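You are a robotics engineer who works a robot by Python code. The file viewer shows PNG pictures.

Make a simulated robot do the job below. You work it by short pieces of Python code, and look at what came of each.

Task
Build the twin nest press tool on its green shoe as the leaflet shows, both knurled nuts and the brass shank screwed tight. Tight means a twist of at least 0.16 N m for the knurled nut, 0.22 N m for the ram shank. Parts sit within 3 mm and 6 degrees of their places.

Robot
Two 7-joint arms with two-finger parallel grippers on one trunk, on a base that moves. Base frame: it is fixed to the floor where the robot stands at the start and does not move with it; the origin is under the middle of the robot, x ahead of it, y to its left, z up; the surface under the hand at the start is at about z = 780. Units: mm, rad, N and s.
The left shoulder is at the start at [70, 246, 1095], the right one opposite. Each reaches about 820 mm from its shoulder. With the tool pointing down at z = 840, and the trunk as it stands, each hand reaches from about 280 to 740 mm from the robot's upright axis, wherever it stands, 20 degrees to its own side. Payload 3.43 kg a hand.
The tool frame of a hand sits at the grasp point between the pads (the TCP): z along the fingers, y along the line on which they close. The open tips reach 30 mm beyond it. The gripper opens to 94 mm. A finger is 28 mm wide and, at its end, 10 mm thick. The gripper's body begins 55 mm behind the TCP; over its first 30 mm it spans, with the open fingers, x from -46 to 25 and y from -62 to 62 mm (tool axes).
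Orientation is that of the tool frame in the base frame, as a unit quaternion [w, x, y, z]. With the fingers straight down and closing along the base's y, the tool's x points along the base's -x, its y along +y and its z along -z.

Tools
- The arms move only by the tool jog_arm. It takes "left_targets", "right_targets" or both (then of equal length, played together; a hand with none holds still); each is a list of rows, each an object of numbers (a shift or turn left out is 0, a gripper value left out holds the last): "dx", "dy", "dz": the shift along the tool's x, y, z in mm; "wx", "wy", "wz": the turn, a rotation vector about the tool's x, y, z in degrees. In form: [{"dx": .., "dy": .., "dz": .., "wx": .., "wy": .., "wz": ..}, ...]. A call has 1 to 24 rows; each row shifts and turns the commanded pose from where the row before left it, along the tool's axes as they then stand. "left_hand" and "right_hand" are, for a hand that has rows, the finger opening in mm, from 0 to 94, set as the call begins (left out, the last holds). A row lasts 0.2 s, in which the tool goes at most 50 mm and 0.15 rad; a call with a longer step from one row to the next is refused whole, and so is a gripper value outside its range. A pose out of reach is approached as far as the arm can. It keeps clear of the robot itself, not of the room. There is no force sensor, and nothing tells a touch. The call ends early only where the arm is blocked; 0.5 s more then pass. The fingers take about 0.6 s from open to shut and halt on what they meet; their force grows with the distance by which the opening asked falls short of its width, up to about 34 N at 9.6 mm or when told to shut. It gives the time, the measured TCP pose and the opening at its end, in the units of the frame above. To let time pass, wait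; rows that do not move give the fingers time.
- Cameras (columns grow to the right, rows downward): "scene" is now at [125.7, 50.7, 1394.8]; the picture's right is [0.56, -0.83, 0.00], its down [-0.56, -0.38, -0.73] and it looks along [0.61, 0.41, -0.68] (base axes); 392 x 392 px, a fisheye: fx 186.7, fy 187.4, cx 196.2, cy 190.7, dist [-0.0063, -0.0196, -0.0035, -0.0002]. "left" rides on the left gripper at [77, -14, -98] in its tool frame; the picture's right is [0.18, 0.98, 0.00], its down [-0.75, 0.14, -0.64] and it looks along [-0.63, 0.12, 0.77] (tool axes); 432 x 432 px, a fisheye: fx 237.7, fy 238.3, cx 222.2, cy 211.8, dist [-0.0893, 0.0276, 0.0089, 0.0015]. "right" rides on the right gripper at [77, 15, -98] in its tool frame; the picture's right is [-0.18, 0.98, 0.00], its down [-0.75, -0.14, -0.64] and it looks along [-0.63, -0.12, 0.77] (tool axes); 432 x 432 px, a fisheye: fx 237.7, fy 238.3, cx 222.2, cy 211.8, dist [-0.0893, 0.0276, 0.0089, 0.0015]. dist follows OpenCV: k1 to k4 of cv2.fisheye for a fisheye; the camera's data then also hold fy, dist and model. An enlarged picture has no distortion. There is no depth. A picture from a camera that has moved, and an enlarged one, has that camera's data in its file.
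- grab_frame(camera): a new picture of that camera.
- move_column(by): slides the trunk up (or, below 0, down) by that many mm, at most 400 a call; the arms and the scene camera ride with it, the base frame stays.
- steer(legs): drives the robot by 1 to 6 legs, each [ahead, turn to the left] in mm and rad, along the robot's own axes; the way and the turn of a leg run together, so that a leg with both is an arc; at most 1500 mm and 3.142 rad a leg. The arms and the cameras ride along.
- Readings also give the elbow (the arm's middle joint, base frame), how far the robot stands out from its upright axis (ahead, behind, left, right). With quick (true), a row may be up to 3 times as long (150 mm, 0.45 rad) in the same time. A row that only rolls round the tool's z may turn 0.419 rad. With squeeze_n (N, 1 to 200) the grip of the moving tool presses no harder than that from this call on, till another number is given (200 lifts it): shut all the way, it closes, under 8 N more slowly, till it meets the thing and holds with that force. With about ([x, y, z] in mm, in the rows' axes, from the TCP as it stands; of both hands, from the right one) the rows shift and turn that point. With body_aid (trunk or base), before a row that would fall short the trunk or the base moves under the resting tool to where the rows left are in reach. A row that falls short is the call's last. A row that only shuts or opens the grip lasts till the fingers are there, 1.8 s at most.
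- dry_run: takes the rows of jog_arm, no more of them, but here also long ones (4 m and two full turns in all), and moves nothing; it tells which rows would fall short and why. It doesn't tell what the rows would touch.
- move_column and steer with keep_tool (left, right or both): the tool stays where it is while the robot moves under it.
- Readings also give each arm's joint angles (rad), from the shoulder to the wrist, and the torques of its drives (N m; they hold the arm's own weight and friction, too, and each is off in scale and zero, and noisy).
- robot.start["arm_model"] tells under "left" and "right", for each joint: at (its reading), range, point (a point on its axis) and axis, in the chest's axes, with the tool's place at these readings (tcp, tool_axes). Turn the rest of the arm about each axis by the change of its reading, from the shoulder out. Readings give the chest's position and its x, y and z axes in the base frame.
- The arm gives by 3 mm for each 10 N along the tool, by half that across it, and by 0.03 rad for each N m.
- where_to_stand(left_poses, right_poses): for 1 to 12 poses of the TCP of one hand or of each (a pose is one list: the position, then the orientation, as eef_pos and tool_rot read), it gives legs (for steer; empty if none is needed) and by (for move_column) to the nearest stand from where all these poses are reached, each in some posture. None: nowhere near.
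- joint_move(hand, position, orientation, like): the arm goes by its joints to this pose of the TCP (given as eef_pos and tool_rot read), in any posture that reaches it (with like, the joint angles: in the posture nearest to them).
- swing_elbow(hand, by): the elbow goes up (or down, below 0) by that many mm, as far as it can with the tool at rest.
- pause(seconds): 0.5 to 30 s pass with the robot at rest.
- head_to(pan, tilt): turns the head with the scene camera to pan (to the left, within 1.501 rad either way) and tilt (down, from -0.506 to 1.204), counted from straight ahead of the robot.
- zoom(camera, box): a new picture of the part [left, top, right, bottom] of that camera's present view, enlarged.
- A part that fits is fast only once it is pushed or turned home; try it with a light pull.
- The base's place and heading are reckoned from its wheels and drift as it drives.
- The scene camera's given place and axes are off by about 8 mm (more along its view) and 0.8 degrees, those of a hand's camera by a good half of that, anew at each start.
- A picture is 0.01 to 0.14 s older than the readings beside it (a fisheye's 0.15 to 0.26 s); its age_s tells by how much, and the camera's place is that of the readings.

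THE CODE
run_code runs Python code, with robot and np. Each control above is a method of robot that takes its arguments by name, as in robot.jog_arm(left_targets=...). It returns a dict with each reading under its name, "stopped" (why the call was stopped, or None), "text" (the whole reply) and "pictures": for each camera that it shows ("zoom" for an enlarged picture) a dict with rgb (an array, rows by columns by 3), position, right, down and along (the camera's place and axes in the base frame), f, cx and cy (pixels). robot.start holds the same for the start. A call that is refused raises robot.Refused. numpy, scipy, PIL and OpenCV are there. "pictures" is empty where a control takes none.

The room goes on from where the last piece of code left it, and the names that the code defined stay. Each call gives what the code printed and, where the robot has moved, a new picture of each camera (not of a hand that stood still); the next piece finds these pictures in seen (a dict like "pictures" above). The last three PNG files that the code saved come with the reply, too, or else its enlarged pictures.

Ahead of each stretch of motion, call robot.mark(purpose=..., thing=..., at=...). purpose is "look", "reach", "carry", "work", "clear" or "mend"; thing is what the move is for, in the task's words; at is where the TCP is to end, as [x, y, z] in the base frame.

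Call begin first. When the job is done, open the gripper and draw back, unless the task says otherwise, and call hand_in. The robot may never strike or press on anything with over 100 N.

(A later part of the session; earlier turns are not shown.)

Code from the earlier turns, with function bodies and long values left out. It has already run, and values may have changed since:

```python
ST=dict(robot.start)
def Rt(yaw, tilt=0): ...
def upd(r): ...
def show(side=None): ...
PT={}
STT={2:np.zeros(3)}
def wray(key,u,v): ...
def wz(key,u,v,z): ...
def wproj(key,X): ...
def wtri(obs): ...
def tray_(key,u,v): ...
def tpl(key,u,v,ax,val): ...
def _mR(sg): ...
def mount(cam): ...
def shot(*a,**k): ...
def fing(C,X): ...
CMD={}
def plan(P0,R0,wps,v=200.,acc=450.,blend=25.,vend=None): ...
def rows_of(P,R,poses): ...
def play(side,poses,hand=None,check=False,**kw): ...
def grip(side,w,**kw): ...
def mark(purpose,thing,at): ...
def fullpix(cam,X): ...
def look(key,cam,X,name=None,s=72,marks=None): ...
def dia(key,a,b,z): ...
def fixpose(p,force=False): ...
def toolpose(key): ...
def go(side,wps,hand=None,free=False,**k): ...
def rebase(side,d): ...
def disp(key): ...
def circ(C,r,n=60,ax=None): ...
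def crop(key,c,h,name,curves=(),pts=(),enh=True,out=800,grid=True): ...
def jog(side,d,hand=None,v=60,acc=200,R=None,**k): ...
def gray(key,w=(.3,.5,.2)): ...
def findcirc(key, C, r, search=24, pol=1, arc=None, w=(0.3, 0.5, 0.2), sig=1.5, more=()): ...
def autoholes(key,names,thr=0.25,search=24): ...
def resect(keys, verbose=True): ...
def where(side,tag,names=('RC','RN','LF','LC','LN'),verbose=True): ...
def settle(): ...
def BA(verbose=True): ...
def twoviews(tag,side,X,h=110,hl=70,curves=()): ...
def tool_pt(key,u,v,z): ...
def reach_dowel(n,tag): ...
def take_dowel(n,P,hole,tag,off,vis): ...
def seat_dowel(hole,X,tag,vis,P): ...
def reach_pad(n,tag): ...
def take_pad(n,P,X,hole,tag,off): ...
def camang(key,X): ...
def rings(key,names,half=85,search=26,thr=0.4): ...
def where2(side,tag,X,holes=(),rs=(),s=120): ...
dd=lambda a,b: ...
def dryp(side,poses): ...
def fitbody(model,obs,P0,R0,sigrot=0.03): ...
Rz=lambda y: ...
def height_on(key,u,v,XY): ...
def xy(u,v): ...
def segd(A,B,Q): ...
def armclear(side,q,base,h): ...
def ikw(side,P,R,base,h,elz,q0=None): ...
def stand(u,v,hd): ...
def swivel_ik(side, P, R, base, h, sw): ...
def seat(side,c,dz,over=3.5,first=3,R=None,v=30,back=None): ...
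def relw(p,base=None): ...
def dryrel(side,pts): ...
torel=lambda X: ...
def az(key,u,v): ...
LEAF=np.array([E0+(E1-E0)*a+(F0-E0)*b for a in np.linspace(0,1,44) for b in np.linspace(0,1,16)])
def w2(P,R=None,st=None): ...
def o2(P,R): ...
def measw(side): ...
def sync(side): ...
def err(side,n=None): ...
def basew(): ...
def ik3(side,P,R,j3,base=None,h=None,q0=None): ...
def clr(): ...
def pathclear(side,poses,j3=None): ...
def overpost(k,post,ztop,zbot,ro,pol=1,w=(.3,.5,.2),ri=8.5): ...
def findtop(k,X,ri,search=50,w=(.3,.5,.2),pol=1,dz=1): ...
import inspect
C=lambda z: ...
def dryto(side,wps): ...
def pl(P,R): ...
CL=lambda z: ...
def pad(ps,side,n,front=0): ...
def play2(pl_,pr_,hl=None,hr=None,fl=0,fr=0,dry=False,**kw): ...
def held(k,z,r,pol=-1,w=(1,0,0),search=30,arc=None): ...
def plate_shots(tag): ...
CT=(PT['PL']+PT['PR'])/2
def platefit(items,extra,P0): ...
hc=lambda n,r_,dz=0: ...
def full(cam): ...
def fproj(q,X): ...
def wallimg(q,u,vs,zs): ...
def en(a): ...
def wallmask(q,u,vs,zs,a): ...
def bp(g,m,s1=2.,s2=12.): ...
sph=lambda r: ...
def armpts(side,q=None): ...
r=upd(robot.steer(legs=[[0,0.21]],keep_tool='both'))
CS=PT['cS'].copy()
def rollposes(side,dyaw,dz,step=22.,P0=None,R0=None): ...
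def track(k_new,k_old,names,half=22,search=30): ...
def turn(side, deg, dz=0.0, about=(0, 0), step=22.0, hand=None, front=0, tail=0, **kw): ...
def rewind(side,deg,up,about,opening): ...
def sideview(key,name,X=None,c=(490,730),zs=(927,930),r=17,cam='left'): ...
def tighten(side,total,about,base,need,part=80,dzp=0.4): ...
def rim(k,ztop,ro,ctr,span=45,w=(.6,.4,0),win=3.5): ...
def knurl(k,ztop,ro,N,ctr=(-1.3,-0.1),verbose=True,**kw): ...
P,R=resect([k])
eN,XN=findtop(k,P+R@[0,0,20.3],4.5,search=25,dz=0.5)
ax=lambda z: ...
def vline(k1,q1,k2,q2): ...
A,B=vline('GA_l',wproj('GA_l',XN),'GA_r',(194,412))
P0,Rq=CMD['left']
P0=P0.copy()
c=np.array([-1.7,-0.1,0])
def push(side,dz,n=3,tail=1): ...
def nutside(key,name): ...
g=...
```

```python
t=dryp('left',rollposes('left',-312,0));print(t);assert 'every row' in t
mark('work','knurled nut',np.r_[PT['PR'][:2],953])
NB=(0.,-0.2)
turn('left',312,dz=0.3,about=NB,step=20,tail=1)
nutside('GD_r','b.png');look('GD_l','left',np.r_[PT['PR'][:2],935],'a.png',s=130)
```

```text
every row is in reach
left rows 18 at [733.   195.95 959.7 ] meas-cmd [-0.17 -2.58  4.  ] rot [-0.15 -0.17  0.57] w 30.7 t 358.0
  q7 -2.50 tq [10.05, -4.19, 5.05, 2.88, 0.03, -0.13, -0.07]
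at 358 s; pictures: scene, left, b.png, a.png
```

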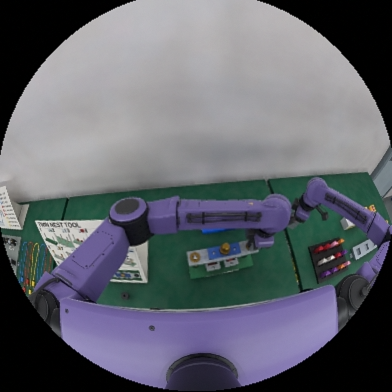

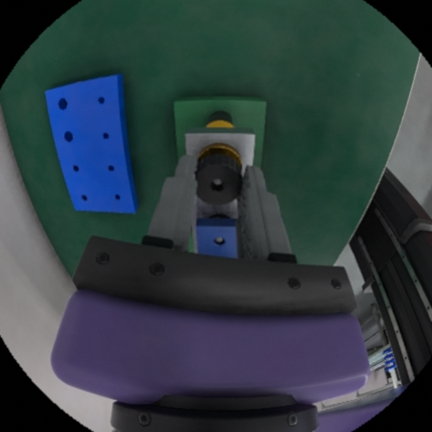

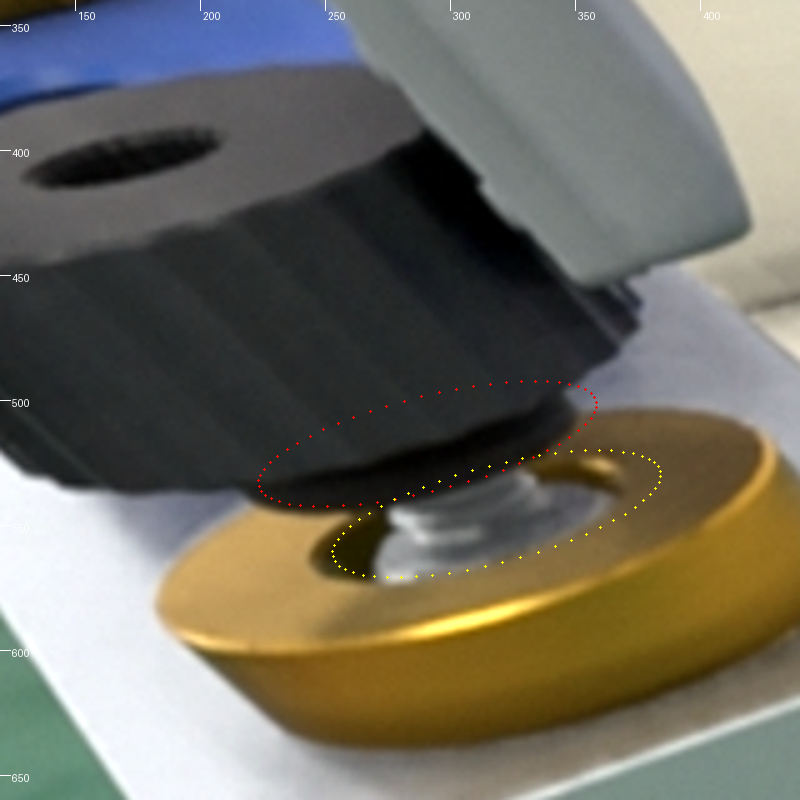

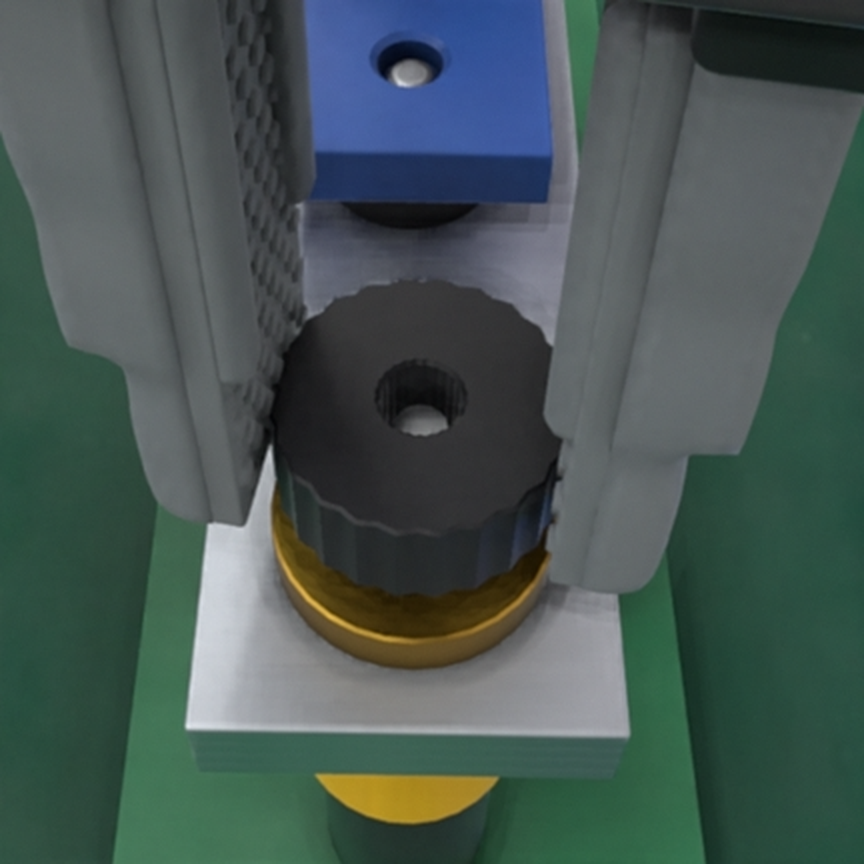

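```python
show('left');clr();sh,el,wr,tcp=armpts('left');print(sh,el,wr,'upper-leaf',segd(sh,el,LEAF)-60,'fore-shank',segd(el,wr,np.array([np.r_[CS[:2],970]]))-50)
print(dryp('left',rollposes('left',305,0)))
```

```text
left [734.6 193.6 959.7] yaw 96.32 tilt -0.17 roll -0.15 w 30.7 q [ 1.19 -0.27  1.57  1.38 -1.32 -1.95 -2.5 ] elb [675.1, 526.9, 1148.6]
t 358.0 base [381.6, 330.1, 0.173] chest [379.9, 330.5, 1251.5]
q [ 1.19 -0.27  1.57  1.38 -1.32 -1.95 -2.5 ] {'fore': 84, 'wrist': 331, 'cam': 451, 'elbow': array([ 671.,  526., 1150.])} [675.1, 526.9, 1148.6]
[ 404.82  585.52 1251.61] [ 670.95  526.02 1149.79] [ 733.32  196.04 1149.61] upper-leaf 75.56927964809171 fore-shank 130.11008330804077
every row is in reach
at 358 s; pictures: scene
```

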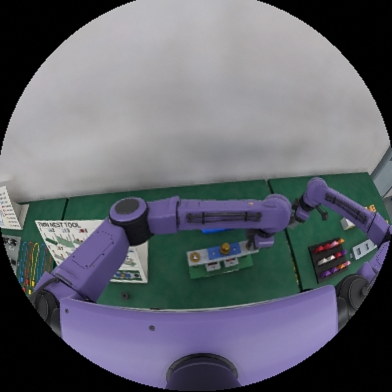

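```python
q=np.array(ST['left_joint angles'])
for j3 in np.arange(1.2,2.57,0.15):
    q_,er=ik3('left',np.r_[PT['PR'][:2],955],Rt(96),j3,None,None,q);sh,el,wr,tcp=armpts('left',q_)
    print(round(j3,2),q_,round(er,1),np.round(el),'upper',round(segd(sh,el,LEAF)-60),'fore',round(segd(el,wr,LEAF)-60),'shank',round(segd(el,wr,np.array([np.r_[CS[:2],970],PT['PL']]))-50))
```

```text
1.2 [ 1.65 -0.35  1.2   1.38 -1.   -1.42 -2.69] 0.0 [ 685.  508. 1263.] upper 179 fore 178 shank 148
1.35 [ 1.46 -0.3   1.35  1.38 -1.15 -1.63 -2.6 ] 0.0 [ 687.  522. 1215.] upper 129 fore 129 shank 142
1.5 [ 1.26 -0.27  1.5   1.38 -1.28 -1.85 -2.53] 0.0 [ 678.  528. 1168.] upper 87 fore 87 shank 132
1.65 [ 1.07 -0.27  1.65  1.38 -1.39 -2.06 -2.49] 0.0 [ 659.  524. 1124.] upper 63 fore 63 shank 119
1.8 [ 0.88 -0.3   1.8   1.38 -1.5  -2.28 -2.46] 0.0 [ 633.  512. 1086.] upper 66 fore 66 shank 105
1.95 [ 0.68 -0.36  1.95  1.38 -1.63 -2.47 -2.46] 0.0 [ 598.  491. 1055.] upper 88 fore 88 shank 93
2.1 [ 0.57 -0.4   2.03  1.38 -1.73 -2.57 -2.48] 0.4 [ 576.  477. 1043.] upper 106 fore 106 shank 89
2.25 [ 0.56 -0.4   2.04  1.39 -1.74 -2.57 -2.48] 1.4 [ 574.  476. 1042.] upper 107 fore 107 shank 89
2.4 [ 0.55 -0.4   2.05  1.39 -1.75 -2.57 -2.49] 2.2 [ 573.  476. 1040.] upper 107 fore 107 shank 89
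2.55 [ 0.54 -0.4   2.05  1.4  -1.75 -2.58 -2.49] 3.1 [ 571.  476. 1039.] upper 108 fore 108 shank 88
at 358 s; pictures: none, as the robot has not moved
```

```python
rewind('left',305,3.6,NB,43);grip('left',0)
turn('left',315,dz=1.5,about=NB,step=22,tail=0)
nutside('GE_r','a.png')
rewind('left',315,0.5,NB,43);grip('left',0)
turn('left',315,dz=1.6,about=NB,step=22,tail=0)
nutside('GF_r','b.png');look('GF_l','left',np.r_[PT['PR'][:2],935],'c.png',s=130);clr()
```

```text
left rows 16 at [732.79 196.35 960.  ] meas-cmd [-0.44 -2.35  0.7 ] rot [0.21 0.08 0.21] w 43.3 t 361.9
  q7 2.57 tq [12.13, 2.05, 6.97, -2.11, -0.09, 0.09, 0.02]
left rows None at [732.79 196.35 960.1 ] meas-cmd [-0.44 -2.35  0.8 ] rot [0.11 0.04 0.21] w 30.1 t 362.6
left rows 16 at [733.79 196.46 958.3 ] meas-cmd [ 0.63 -2.11  0.5 ] rot [-0.33 -0.15  0.36] w 30.1 t 366.5
  q7 -2.67 tq [10.88, -7.05, 6.92, 4.36, 0.37, 0.4, -0.07]
left rows 17 at [731.89 196.85 958.8 ] meas-cmd [-1.34 -1.86  0.5 ] rot [ 0.19 -0.17  0.36] w 43.2 t 370.8
  q7 2.57 tq [11.69, 2.18, 6.7, -2.09, -0.06, 0.0, 0.0]
left rows None at [732.79 196.55 958.6 ] meas-cmd [-0.44 -2.15  0.3 ] rot [ 0.08 -0.21  0.36] w 31.1 t 371.5
left rows 16 at [732.19 197.15 956.6 ] meas-cmd [-0.97 -1.42 -0.1 ] rot [-0.16  0.01  0.68] w 31.1 t 375.4
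  q7 -2.67 tq [11.47, -6.69, 6.58, 4.13, 0.3, 0.4, -0.09]
q [ 1.16 -0.27  1.59  1.38 -1.34 -1.97 -2.67] {'fore': 82, 'wrist': 331, 'cam': 451, 'elbow': array([ 668.,  526., 1146.])} [671.0, 524.7, 1146.6]
at 375 s; pictures: scene, left, a.png, b.png, c.png
```

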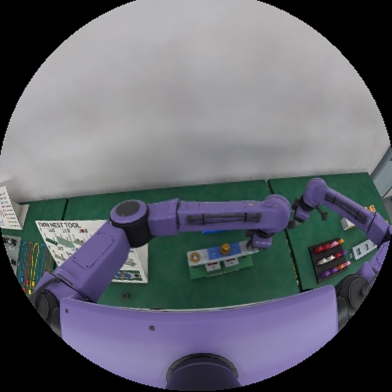

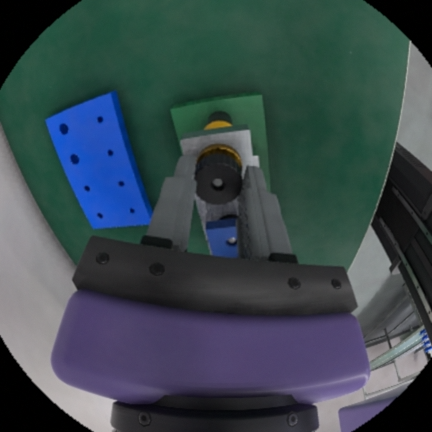

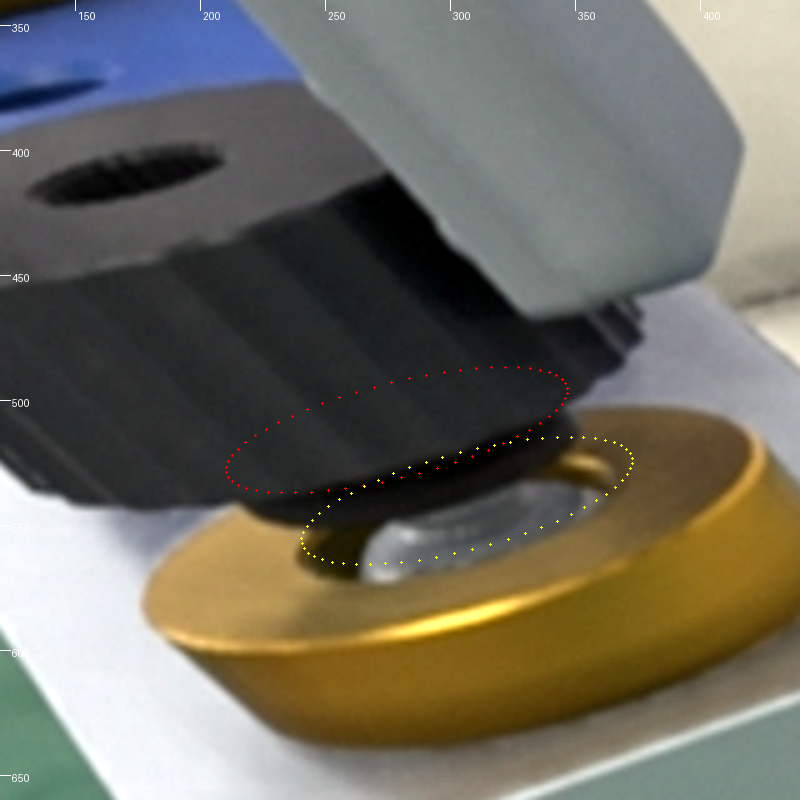

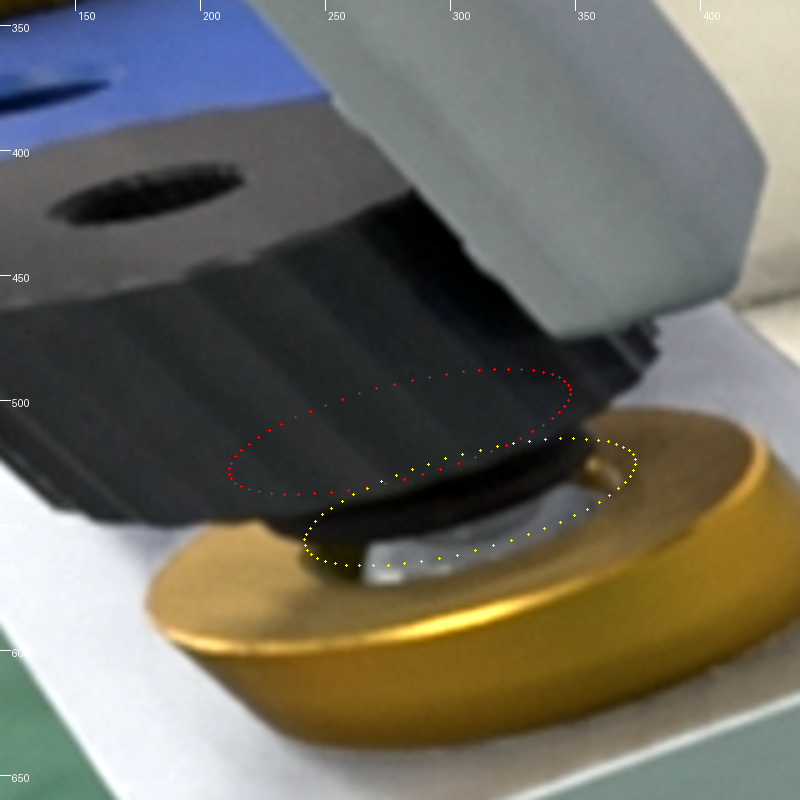

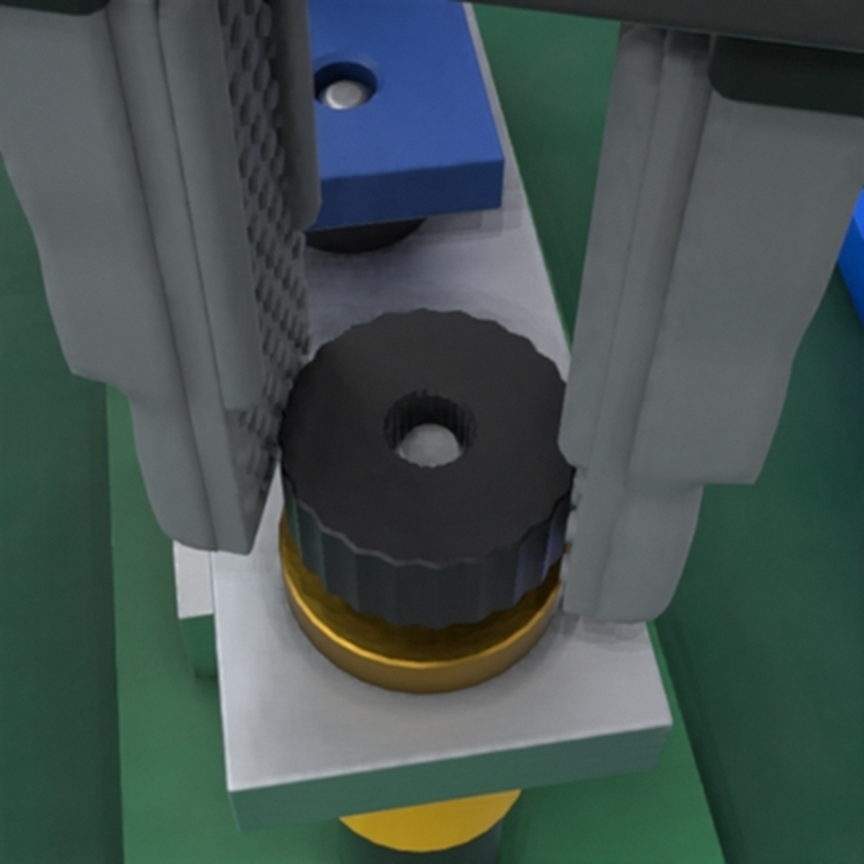

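```python
rewind('left',318,0.3,NB,43);grip('left',0)
turn('left',322,dz=1.5,about=NB,step=22,tail=0)
nutside('GG_r','a.png')
if abs(ST['left_joint torques'][6])<0.25:
    rewind('left',322,0.3,NB,43);grip('left',0)
    print(tighten('left',300,NB,0.0,0.25,part=100,dzp=0.45))
nutside('GH_r','b.png');look('GH_l','left',np.r_[PT['PR'][:2],935],'c.png',s=130);clr()
```

```text
left rows 17 at [731.99 196.95 956.1 ] meas-cmd [-1.23 -1.75 -0.9 ] rot [-0.21 -0.09  0.4 ] w 42.9 t 379.7
  q7 2.63 tq [12.37, 3.0, 6.85, -1.25, -0.21, 0.16, 0.04]
left rows None at [731.69 196.85 956.2 ] meas-cmd [-1.53 -1.85 -0.8 ] rot [-0.26  0.02  0.44] w 30.4 t 380.6
left rows 16 at [732.1  195.35 955.8 ] meas-cmd [-1.07 -3.23  0.3 ] rot [-0.25 -0.06  0.38] w 30.5 t 384.5
  q7 -2.74 tq [11.95, -5.3, 6.66, 3.58, -0.04, -0.15, -0.07]
left rows 17 at [732.39 196.35 956.3 ] meas-cmd [-0.83 -2.35  0.5 ] rot [0.32 0.13 0.55] w 43.5 t 388.8
  q7 2.63 tq [11.63, 2.05, 6.64, -1.94, -0.05, 0.06, -0.03]
left rows None at [732.6  196.05 956.  ] meas-cmd [-0.63 -2.65  0.2 ] rot [0.  0.  0.4] w 30.7 t 389.5
left rows 7 at [734.19 196.56 956.4 ] meas-cmd [ 0.66 -2.11  1.05] rot [-0.15 -0.05  0.29] w 30.7 t 391.4
  q7 1.01 tq [12.24, -1.14, 8.13, -0.13, -0.31, -0.02, -0.08]
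left rows 7 at [732.2  195.35 955.6 ] meas-cmd [-1.25 -3.02  0.7 ] rot [0.11 0.02 0.48] w 30.5 t 393.5
  q7 -0.66 tq [12.15, -2.77, 7.89, 1.46, -0.47, 0.15, -0.06]
left rows 7 at [732.39 196.85 954.6 ] meas-cmd [-0.78 -1.66  0.15] rot [ 0.27 -0.21  1.61] w 30.6 t 395.4
  q7 -2.35 tq [10.71, -7.44, 6.76, 4.59, 0.27, 0.36, -0.5]
STIFF after 300 -0.5
(300, True)
q [ 1.18 -0.28  1.56  1.37 -1.33 -1.94 -2.35] {'fore': 85, 'wrist': 332, 'cam': 451, 'elbow': array([ 670.,  524., 1150.])} [672.1, 521.6, 1148.8]
at 395 s; pictures: scene, left, a.png, b.png, c.png
```

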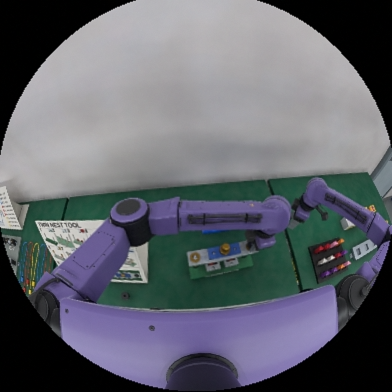

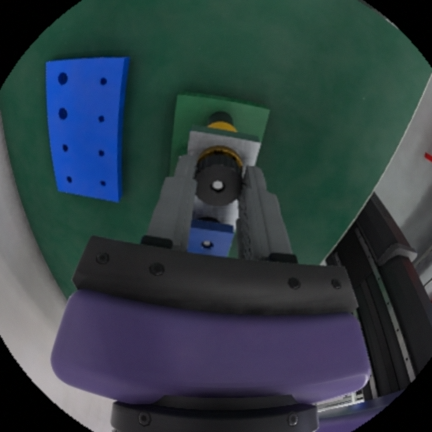

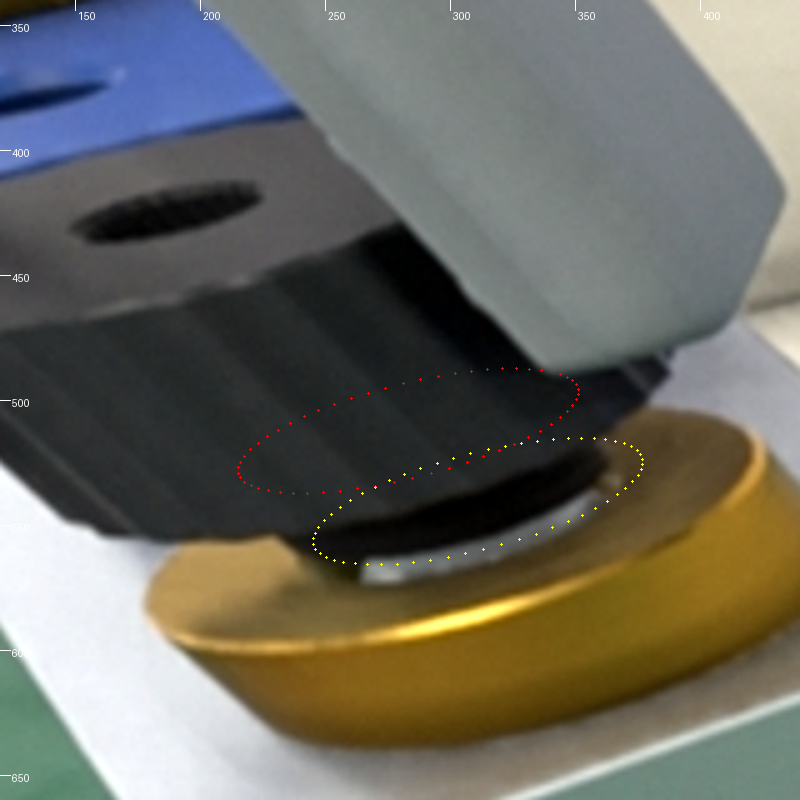

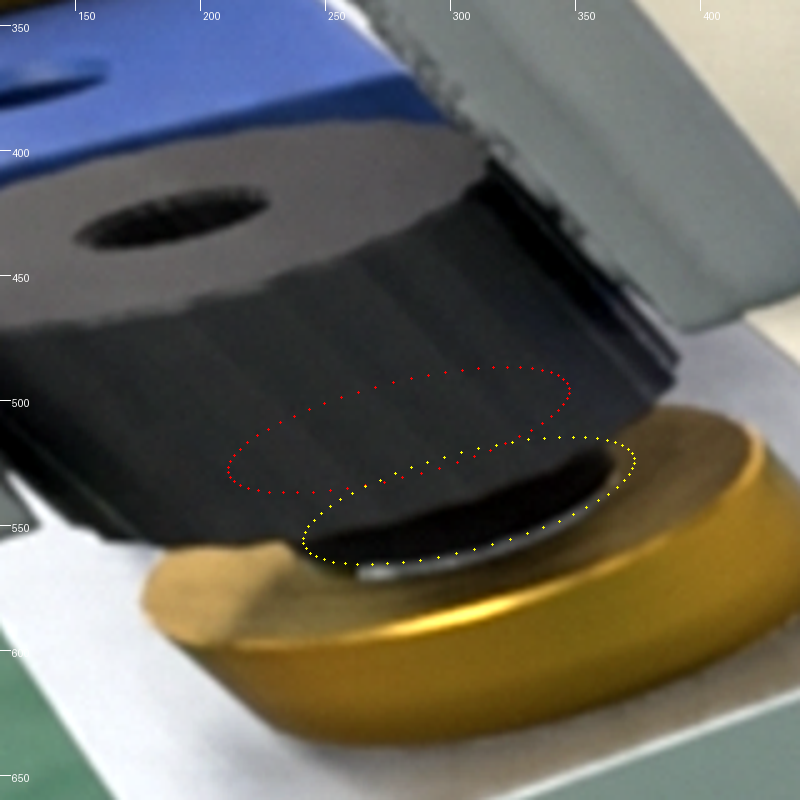

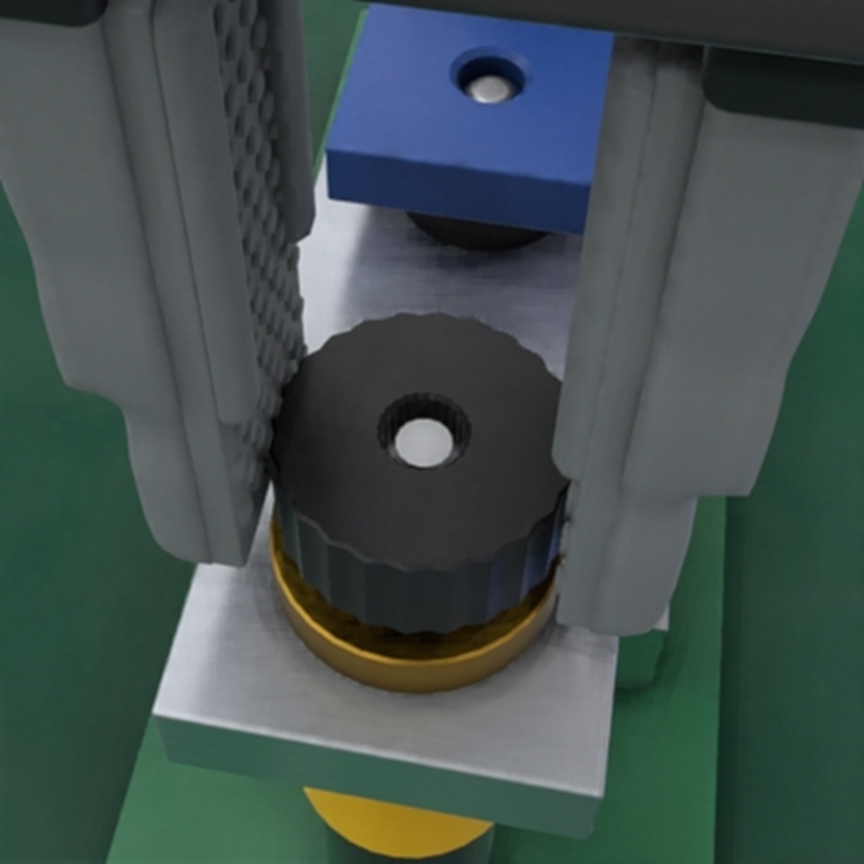

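```python
def nutphase(k,ztop=20.5,ro=15.3):
    P,R=toolpose(k);e_,X=findtop(k,P+R@[0,0,ztop],4.5,search=30,dz=0.5) if False else (None,None)
    return knurl(k,ztop,ro,24,ctr=(0,-0.2),w=(.34,.33,.33),win=2.5,span=40)
nutphase('GH_l')
for i in range(4): turn('left',5,about=NB,step=8)
nutside('GI_r','b.png');look('GI_l','left',np.r_[PT['PR'][:2],935],'c.png',s=130);nutphase('GI_l')
```

```text
GH_l 24 tool phase 10.8 world phase 4.7 amp 0.26 yaw 105.5 ctr [0.4 0.2]
left rows 2 at [733.3  195.85 954.4 ] meas-cmd [ 0.13 -2.67 -0.05] rot [-0.24 -0.1   1.06] w 31.0 t 396.3
  q7 -2.44 tq [11.5, -6.7, 7.26, 4.87, 0.2, 0.05, -0.38]
left rows 2 at [733.3  195.85 954.4 ] meas-cmd [ 0.13 -2.69 -0.05] rot [-0.07 -0.25  1.03] w 31.0 t 397.1
  q7 -2.52 tq [11.07, -6.91, 6.93, 4.76, 0.27, 0.33, -0.27]
left rows 2 at [733.3  195.55 954.3 ] meas-cmd [ 0.13 -3.01 -0.15] rot [-0.24 -0.08  0.43] w 31.0 t 398.4
  q7 -2.62 tq [11.27, -7.14, 6.52, 4.41, 0.33, 0.55, 0.01]
left rows 2 at [734.1  195.26 954.9 ] meas-cmd [ 0.94 -3.32  0.45] rot [-0.01 -0.16  0.33] w 30.5 t 399.8
  q7 -2.71 tq [13.58, -5.97, 8.33, 4.18, -0.15, -0.16, 0.06]
GI_l 24 tool phase 3.2 world phase 6.1 amp 0.23 yaw 84.3 ctr [ 0.2 -0. ]
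at 400 s; pictures: scene, left, b.png, c.png
```

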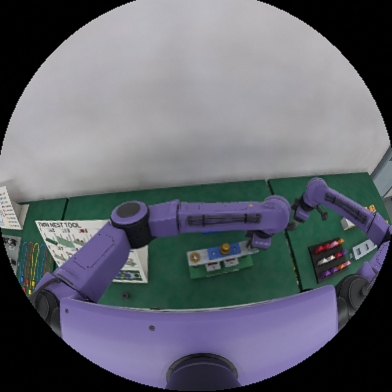

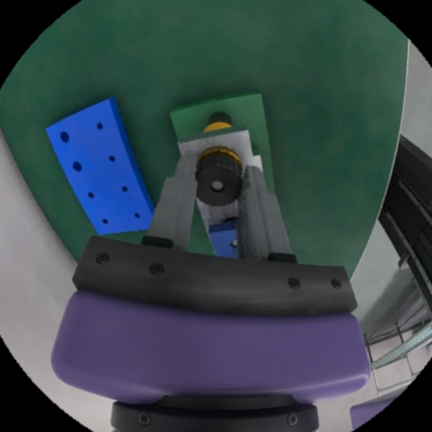

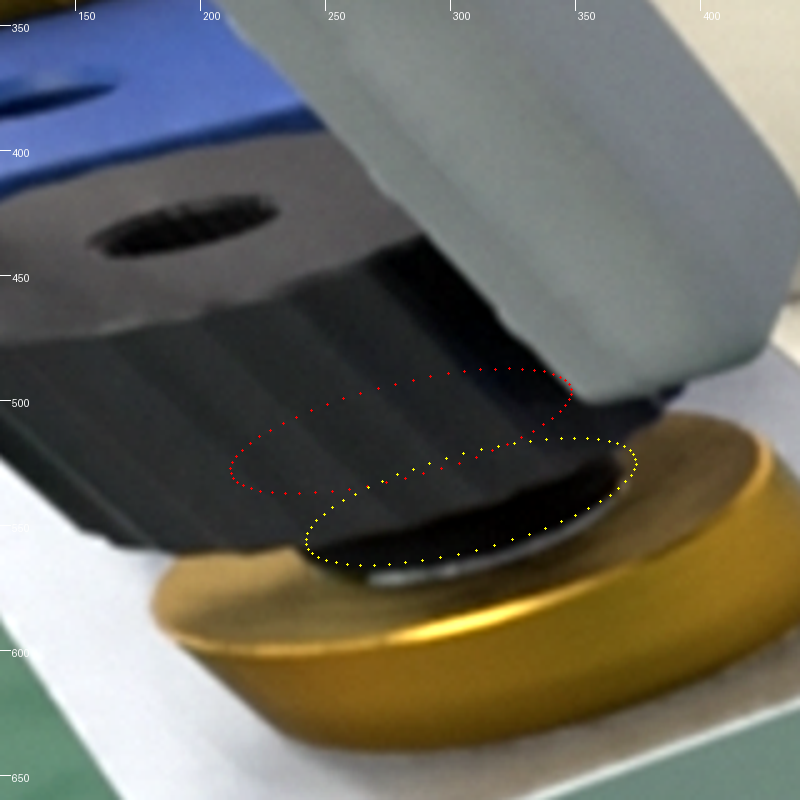

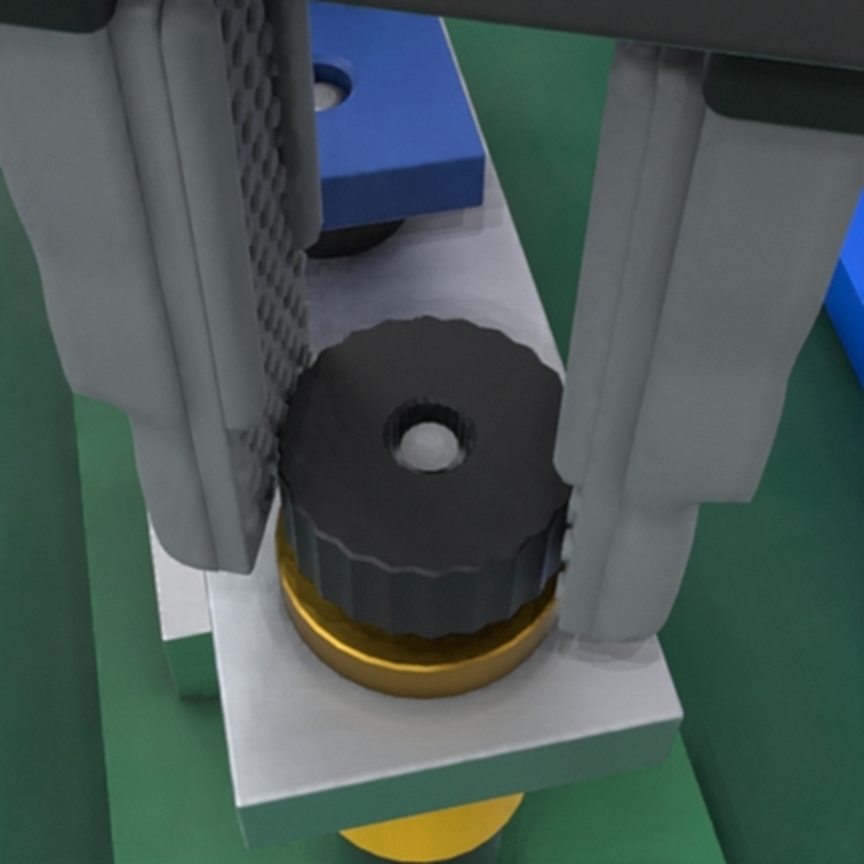

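```python
ims=[]
for i,a in enumerate([5,5]):
    turn('left',a,about=NB,step=8,tail=1)
    look('GJ%d_l'%i,'left',np.r_[PT['PR'][:2],935],None,s=130);nutphase('GJ%d_l'%i)
    nutside('GJ%d_r'%i,'ab'[i]+'.png')
```

```text
left rows 3 at [732.5  195.45 953.4 ] meas-cmd [-0.67 -3.14 -1.05] rot [-0.22  0.26  1.1 ] w 30.5 t 400.7
  q7 -2.79 tq [13.77, -5.76, 9.57, 4.58, -0.46, -0.41, -0.38]
GJ0_l 24 tool phase 14.5 world phase 5.6 amp 0.24 yaw 80.1 ctr [0.9 0. ]
left rows 3 at [732.3  195.05 953.9 ] meas-cmd [-0.87 -3.56 -0.55] rot [-0.02 -0.16  1.29] w 30.5 t 401.7
  q7 -2.87 tq [12.97, -6.12, 8.5, 4.73, -0.45, -0.28, -0.51]
GJ1_l 24 tool phase 9.7 world phase 5.6 amp 0.19 yaw 75.3 ctr [ 0.9 -0.1]
at 402 s; pictures: scene, left, a.png, b.png
```

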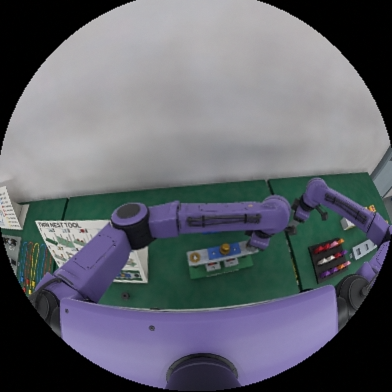

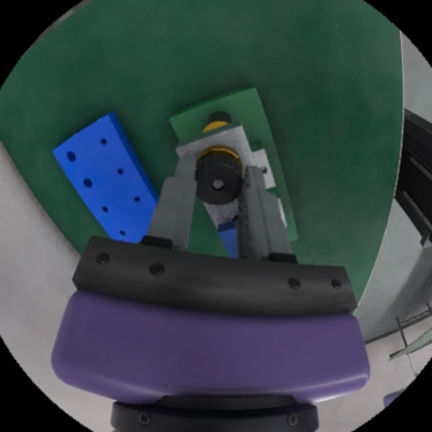

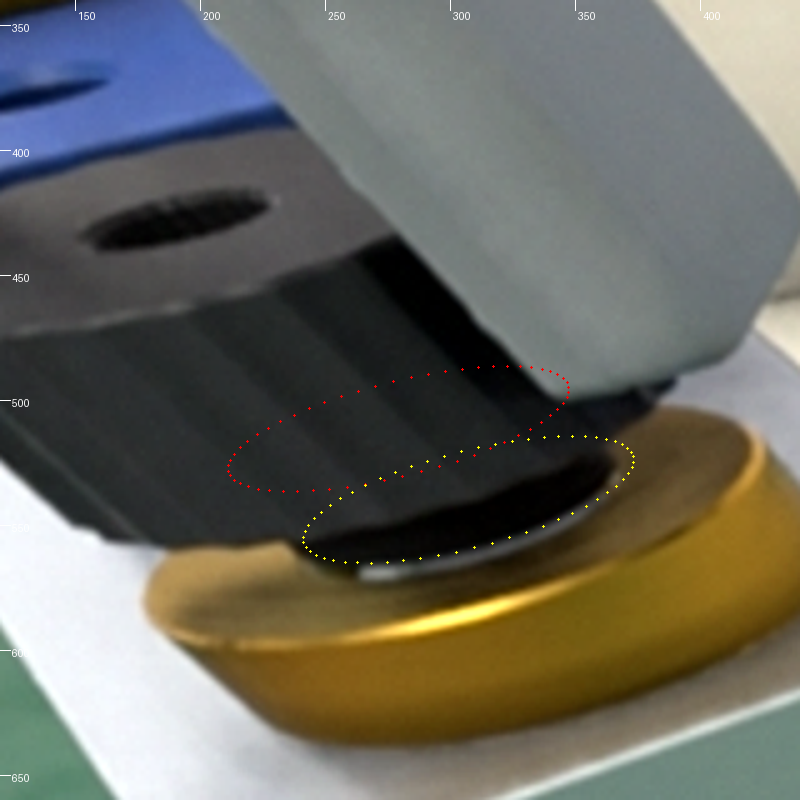

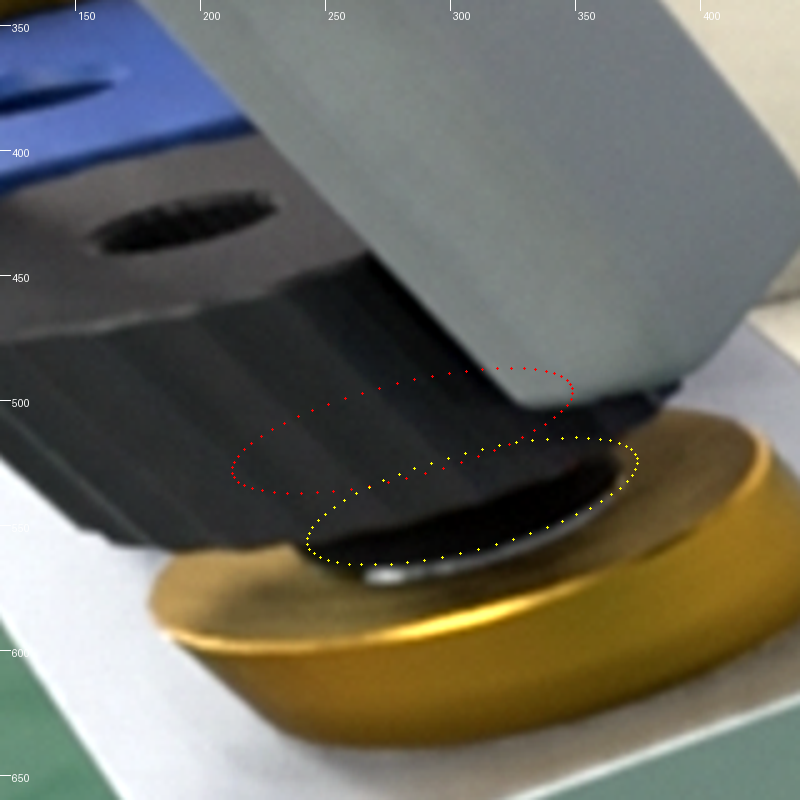

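```python
src=inspect.getsource(plan).replace('def plan(P0,R0,wps,v=200.,acc=450.,blend=25.,vend=None)','def plan2(P0,R0,wps,v=200.,acc=450.,blend=25.,om=1.6)').replace('/0.68','/om');exec(src)
P0,R0_=CMD['left'];P0=P0.copy();y0=np.degrees(np.arctan2(-R0_[0,1],R0_[1,1]));print(y0)
W=np.array([690,440,1010.]);YW=-20.
ya=y0-360
pL=[(P0,R0_)]*2+plan2(P0,R0_,[(P0+[0,0,25],R0_,8),(P0+[0,0,62],Rt(ya+35),15),(np.array([722,280,1018.]),Rt(ya+130),30),(np.array([706,360,1016.]),Rt(ya+205),30),(W,Rt(YW))],200,400)
for p,R_ in pL: print(np.round(p),round(np.degrees(np.arctan2(-R_[0,1],R_[1,1]))),end=' | ')
print(len(pL),dryp('left',pL[:24]))
b=basew();h=ST['chest position'][2];bb=b+np.r_[-125*np.cos(b[2]),-125*np.sin(b[2]),0];NN=PT['nutN'].copy()
for X,yw in [(np.r_[NN[:2],817],0),(np.r_[NN[:2],845],0),([515,590,890],0),([560,490,960],10),(np.r_[PT['PL'][:2],975],55),(np.r_[PT['PL'][:2],953],55)]:
    for j3 in [0.4,0.9,1.5]:
        q,er=ik3('left',X,Rt(yw),j3,bb,h,np.array([1.5,1,j3,2.2,-1.7,-1.2,1.5]));print(np.round(X),q,round(er,1),armclear('left',q,bb,h))
look('GK_s','scene',[700,-120,800],'a.png',s=110)
```

```text
74.00000000000006
[733. 199. 954.] 74 | [733. 199. 954.] 74 | [733. 199. 962.] 74 | [733. 199. 982.] 76 | [ 733.  199. 1000.] 93 | [ 732.  205. 1015.] 111 | [ 731.  216. 1017.] 129 | [ 729.  231. 1017.] 147 | [ 727.  247. 1017.] 165 | [ 724.  262. 1018.] -177 | [ 722.  277. 1018.] -159 | [ 719.  296. 1018.] -141 | [ 715.  315. 1017.] -123 | [ 711.  334. 1017.] -105 | [ 707.  354. 1016.] -87 | [ 703.  376. 1015.] -69 | [ 698.  399. 1013.] -51 | [ 694.  422. 1011.] -34 | [ 691.  435. 1010.] -24 | [ 690.  440. 1010.] -20 | 20 every row is in reach
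[496. 636. 817.] [ 1.8   1.03  0.4   2.21 -1.96 -0.88  1.44] 0.0 {'fore': 113, 'wrist': 37, 'cam': 165, 'elbow': array([ 397.,  831., 1262.])}
[496. 636. 817.] [ 1.37  1.27  0.9   2.21 -1.93 -1.13  1.31] 0.0 {'fore': 113, 'wrist': 37, 'cam': 165, 'elbow': array([ 336.,  847., 1213.])}
[496. 636. 817.] [ 0.81  1.33  1.5   2.21 -1.92 -1.26  1.25] 0.0 {'fore': 113, 'wrist': 37, 'cam': 165, 'elbow': array([ 302.,  845., 1184.])}
[496. 636. 845.] [ 1.89  1.14  0.4   2.29 -1.88 -0.99  1.38] 0.0 {'fore': 127, 'wrist': 51, 'cam': 179, 'elbow': array([ 369.,  841., 1269.])}
[496. 636. 845.] [ 1.44  1.33  0.9   2.29 -1.86 -1.2   1.3 ] 0.0 {'fore': 127, 'wrist': 51, 'cam': 179, 'elbow': array([ 319.,  851., 1223.])}
[496. 636. 845.] [ 0.87  1.38  1.5   2.29 -1.85 -1.32  1.26] 0.0 {'fore': 127, 'wrist': 51, 'cam': 179, 'elbow': array([ 294.,  849., 1198.])}
[515 590 890] [ 2.04  0.89  0.4   2.37 -1.72 -0.96  1.54] 0.0 {'fore': 142, 'wrist': 67, 'cam': 195, 'elbow': array([ 422.,  811., 1316.])}
[515 590 890] [ 1.58  1.2   0.9   2.37 -1.7  -1.33  1.48] 0.0 {'fore': 142, 'wrist': 67, 'cam': 195, 'elbow': array([ 360.,  843., 1236.])}
[515 590 890] [ 1.    1.28  1.5   2.37 -1.7  -1.52  1.46] 0.0 {'fore': 142, 'wrist': 67, 'cam': 195, 'elbow': array([ 326.,  844., 1191.])}
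[560 490 960] [ 2.5  -0.09  0.4   2.32 -0.64 -0.3   1.15] 0.0 {'fore': 167, 'wrist': 96, 'cam': 220, 'elbow': array([ 478.,  561., 1468.])}
[560 490 960] [ 1.9   0.71  0.9   2.32 -1.34 -1.26  1.91] 0.0 {'fore': 167, 'wrist': 96, 'cam': 220, 'elbow': array([ 476.,  772., 1313.])}
[560 490 960] [ 1.27  0.89  1.5   2.32 -1.36 -1.79  2.01] 0.0 {'fore': 166, 'wrist': 96, 'cam': 220, 'elbow': array([ 438.,  801., 1190.])}
[674. 384. 975.] [ 2.42 -0.4   0.46  1.78  0.12 -0.65  1.59] 0.2 {'fore': 194, 'wrist': 145, 'cam': 264, 'elbow': array([ 493.,  474., 1433.])}
[674. 384. 975.] [ 1.99  0.14  0.9   1.78 -0.91 -1.09  2.45] 0.0 {'fore': 185, 'wrist': 145, 'cam': 264, 'elbow': array([ 546.,  629., 1355.])}
[674. 384. 975.] [ 1.4   0.37  1.5   1.78 -1.21 -1.78  2.76] 0.0 {'fore': 138, 'wrist': 145, 'cam': 264, 'elbow': array([ 539.,  689., 1203.])}
[674. 384. 953.] [ 2.35 -0.4   0.45  1.76  0.03 -0.61  1.63] 0.2 {'fore': 184, 'wrist': 141, 'cam': 258, 'elbow': array([ 505.,  476., 1418.])}
[674. 384. 953.] [ 1.92  0.14  0.9   1.76 -0.98 -1.09  2.47] 0.0 {'fore': 171, 'wrist': 142, 'cam': 258, 'elbow': array([ 553.,  630., 1336.])}
[674. 384. 953.] [ 1.34  0.37  1.5   1.76 -1.27 -1.76  2.74] 0.0 {'fore': 126, 'wrist': 142, 'cam': 258, 'elbow': array([ 537.,  687., 1187.])}
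at 402 s; pictures: scene, a.png
```

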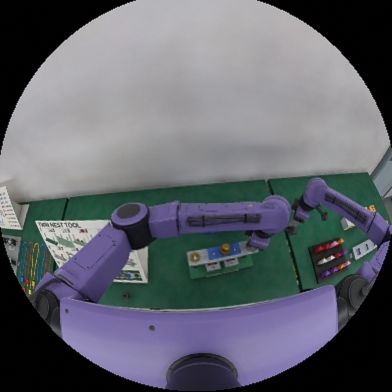

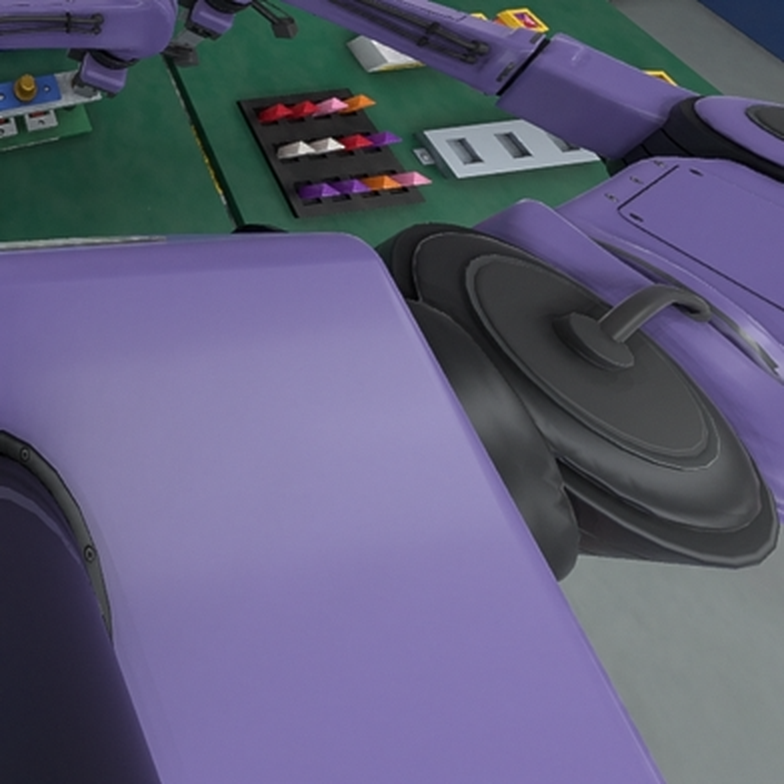

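```python
for q in [(237,101),(298,218),(425,203),(352,88)]: print('tray',wz('GK_s',*q,790))
for q in [(262,110),(283,148),(303,190)]: print('item',wz('GK_s',*q,810),wz('GK_s',*q,860))
```

```text
tray [ 778.63 -116.32  790.  ]
tray [ 601.75 -160.19  790.  ]
tray [ 648.33 -369.02  790.  ]
tray [ 830.17 -337.27  790.  ]
item [ 760.44 -142.89  810.  ] [ 743.02 -107.85  860.  ]
item [ 699.99 -157.98  810.  ] [ 686.82 -121.88  860.  ]
item [ 639.55 -167.87  810.  ] [ 630.63 -131.07  860.  ]
at 402 s; pictures: none, as the robot has not moved
```

```python
mark('clear','knurled nut',W)
play('left',pL,hand=46);err('left');clr()
eL=measw('left')[0]-CMD['left'][0];eR=measw('right')[0]-CMD['right'][0]
mark('reach','knurled nut',np.r_[NN[:2],817])
r=upd(robot.steer(legs=[[-125,0]]));print(r['stopped']);settle()
STAND=7;STT[7]=STT[6].copy();show()
look('HA_s_shoe','scene',np.r_[CT[:2],880],'a.png',s=90)
look('HA_l','left',[PT['sNL'],PT['Lh1'],PT['Rh1']],'b.png',s=130)
look('HA_r','right',[PT['sNR'],PT['PR']],'c.png',s=130)
for k in ['HA_s_shoe','HA_l','HA_r']:
    print(k,{n:np.round(wproj(k,PT[n])).tolist() for n in ['PL','PR','Lh1','Rh1','sNL','sNR','sFR','qRF','qRN','qLF','T1','T2','T3','T4','Rc2','Rc3','Rh2']})
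```

```text
Traceback (most recent call last):
  File "code215", line 3, in <module>
    play('left',pL,hand=46);err('left');clr()
    ~~~~^^^^^^^^^^^^^^^^^^^
  File "code29", line 43, in play
    r=upd(robot.jog_arm(**a,**kw));CMD[side]=(np.array(poses[i:i+24][-1][0],float),poses[i:i+24][-1][1])
          ~~~~~~~~~~~~~^^^^^^^^^^
Refused: row 5 steps farther than a row can; nothing moved
at 402 s; pictures: scene
```

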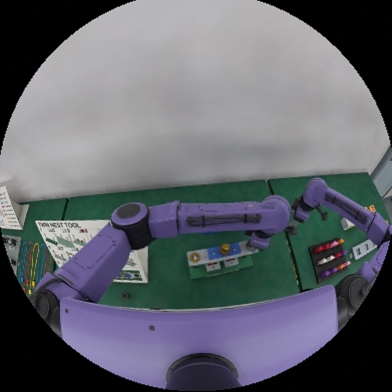

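```python
show()
print({k:np.round(v,1) for k,v in PT.items()})
```

```text
left [733.9 192.7 953.9] yaw 75.05 tilt 0.02 roll -0.16 w 30.5 q [ 1.13 -0.27  1.6   1.37 -1.36 -1.99 -2.87] elb [668.3, 523.8, 1138.9]
right [863.8  -2.3 899.9] yaw 65.35 tilt 0.16 roll 0.03 w 52.0 q [ 1.24  1.43  1.46  1.88 -1.37 -1.38 -0.09] elb [601.8, -169.4, 1225.6]
t 401.7 base [381.6, 330.1, 0.173] chest [380.5, 331.4, 1253.0]
{'LF': array([720.4, 333.4, 800.8]), 'LC': array([692.7, 324.6, 800.7]), 'LN': array([665. , 315.8, 800.7]), 'RF': array([742.3, 264.9, 800.8]), 'RC': array([714.6, 256. , 800.7]), 'RN': array([687. , 247.2, 800.8]), 'PL': array([674. , 383.7, 930. ]), 'sFL': array([714.8, 424.8, 800.7]), 'sNL': array([616.6, 392.9, 800.7]), 'sFR': array([790.7, 187.3, 800.7]), 'sNR': array([692.3, 156.2, 800.7]), 'PR': array([733.4, 197.3, 930.1]), 'D1': array([847.2, 349.1, 818.2]), 'D2': array([860. , 300.8, 818.2]), 'D3': array([872.7, 252.4, 818.2]), 'D4': array([885.6, 203.9, 818.2]), 'U1': array([936.4, 264.3, 827.6]), 'U2': array([949.1, 215.8, 827.5]), 'tNL': array([815.5, 371.2, 796.8]), 'tFR': array([984.5, 199.1, 796.8]), 'T1': array([847. , 349. , 796.9]), 'T2': array([859.7, 300.6, 796.9]), 'T3': array([872.3, 252.2, 796.9]), 'T4': array([885. , 203.8, 796.9]), 'tNR': array([868.8, 168.7, 796.8]), 'tFL': array([930.8, 401.9, 796.9]), 'PRs': array([733.4, 197.3, 909.9]), 'PLs': array([674. , 383.7, 909.8]), 'R1': array([908. , 368. , 810.8]), 'R2': array([921.3, 314.8, 810.8]), 'n1h1': array([808.9, 479.9, 805.2]), 'n1h2': array([858.9, 450.9, 805.2]), 'n1c1': array([814.3, 506.7, 805. ]), 'n1c2': array([788.5, 462. , 805. ]), 'n1c3': array([853.8, 424.1, 805. ]), 'n1c4': array([879.8, 469. , 805. ]), 'Lh2': array([720.3, 333.4, 826.7]), 'Lh1': array([664.9, 315.8, 826.7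]), 'Lc3': array([736.2, 311.4, 826.7]), 'Lc4': array([720.7, 360.8, 826.7]), 'Lc1': array([648.8, 337.6, 826.8]), 'Lc2': array([664.4, 288.4, 826.7]), 'slR': array([794.6, 128.2, 828.2]), 'Rh1': array([687.1, 248.3, 826.6]), 'Rh2': array([742.4, 265.8, 826.6]), 'Rc1': array([671. , 270.2, 826.5]), 'Rc2': array([686.8, 221. , 826.6]), 'Rc3': array([758.5, 244.2, 826.6]), 'Rc4': array([743. , 293.2, 826.5]), 'st1': array([653.5, 487.1, 789.2]), 'st2': array([689.4, 488.1, 789.2]), 'st3': array([725.4, 488.9, 789.2]), 'foot': array([760.9, 600.2, 782.1]), 'nutF': array([862.7, 583.3, 798.6]), 'slL': array([828.6, 659.7, 829.5]), 'ph1': array([839.7, 758.1, 792.9]), 'ph2': array([833.2, 819.7, 792.9]), 'ph3': array([825.6, 891. , 792.9]), 'ph4': array([819. , 953.1, 792.9]), 'pc3': array([841. , 978.7, 792.8]), 'pc4': array([792. , 973.2, 792.8]), 'pc1': array([817.2, 731.6, 792.8]), 'pc2': array([866.7, 737. , 792.8]), 'pst': array([828.9, 854.2, 828.7]), 'yF': array([958.5, 600.6, 819.4]), 'leaf': array([ 722.1,  592. , 1042.7]), 'bF': array([1002.5,  469.7,  800.7]), 'PRb': array([733.4, 197.1, 800.7]), 'bN': array([520.4, 400.6, 799.2]), 'yN': array([492.3, 554.9, 819. ]), 'nutN': array([496.5, 636.2, 798.4]), 'PLk': array([673.9, 383.5, 850.7]), 'shT': array([1033.4,  220.7,  822.7]), 'cS': array([702.6, 290.2, 941.5]), 'pR': array([713.2, 256. , 925.9]), 'qRF': array([763.4, 182. , 905.4]), 'qRN': array([716.4, 166.8, 904.6]), 'qLF': array([689.8, 413.3, 904.7])}
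at 402 s; pictures: none, as the robot has not moved
```

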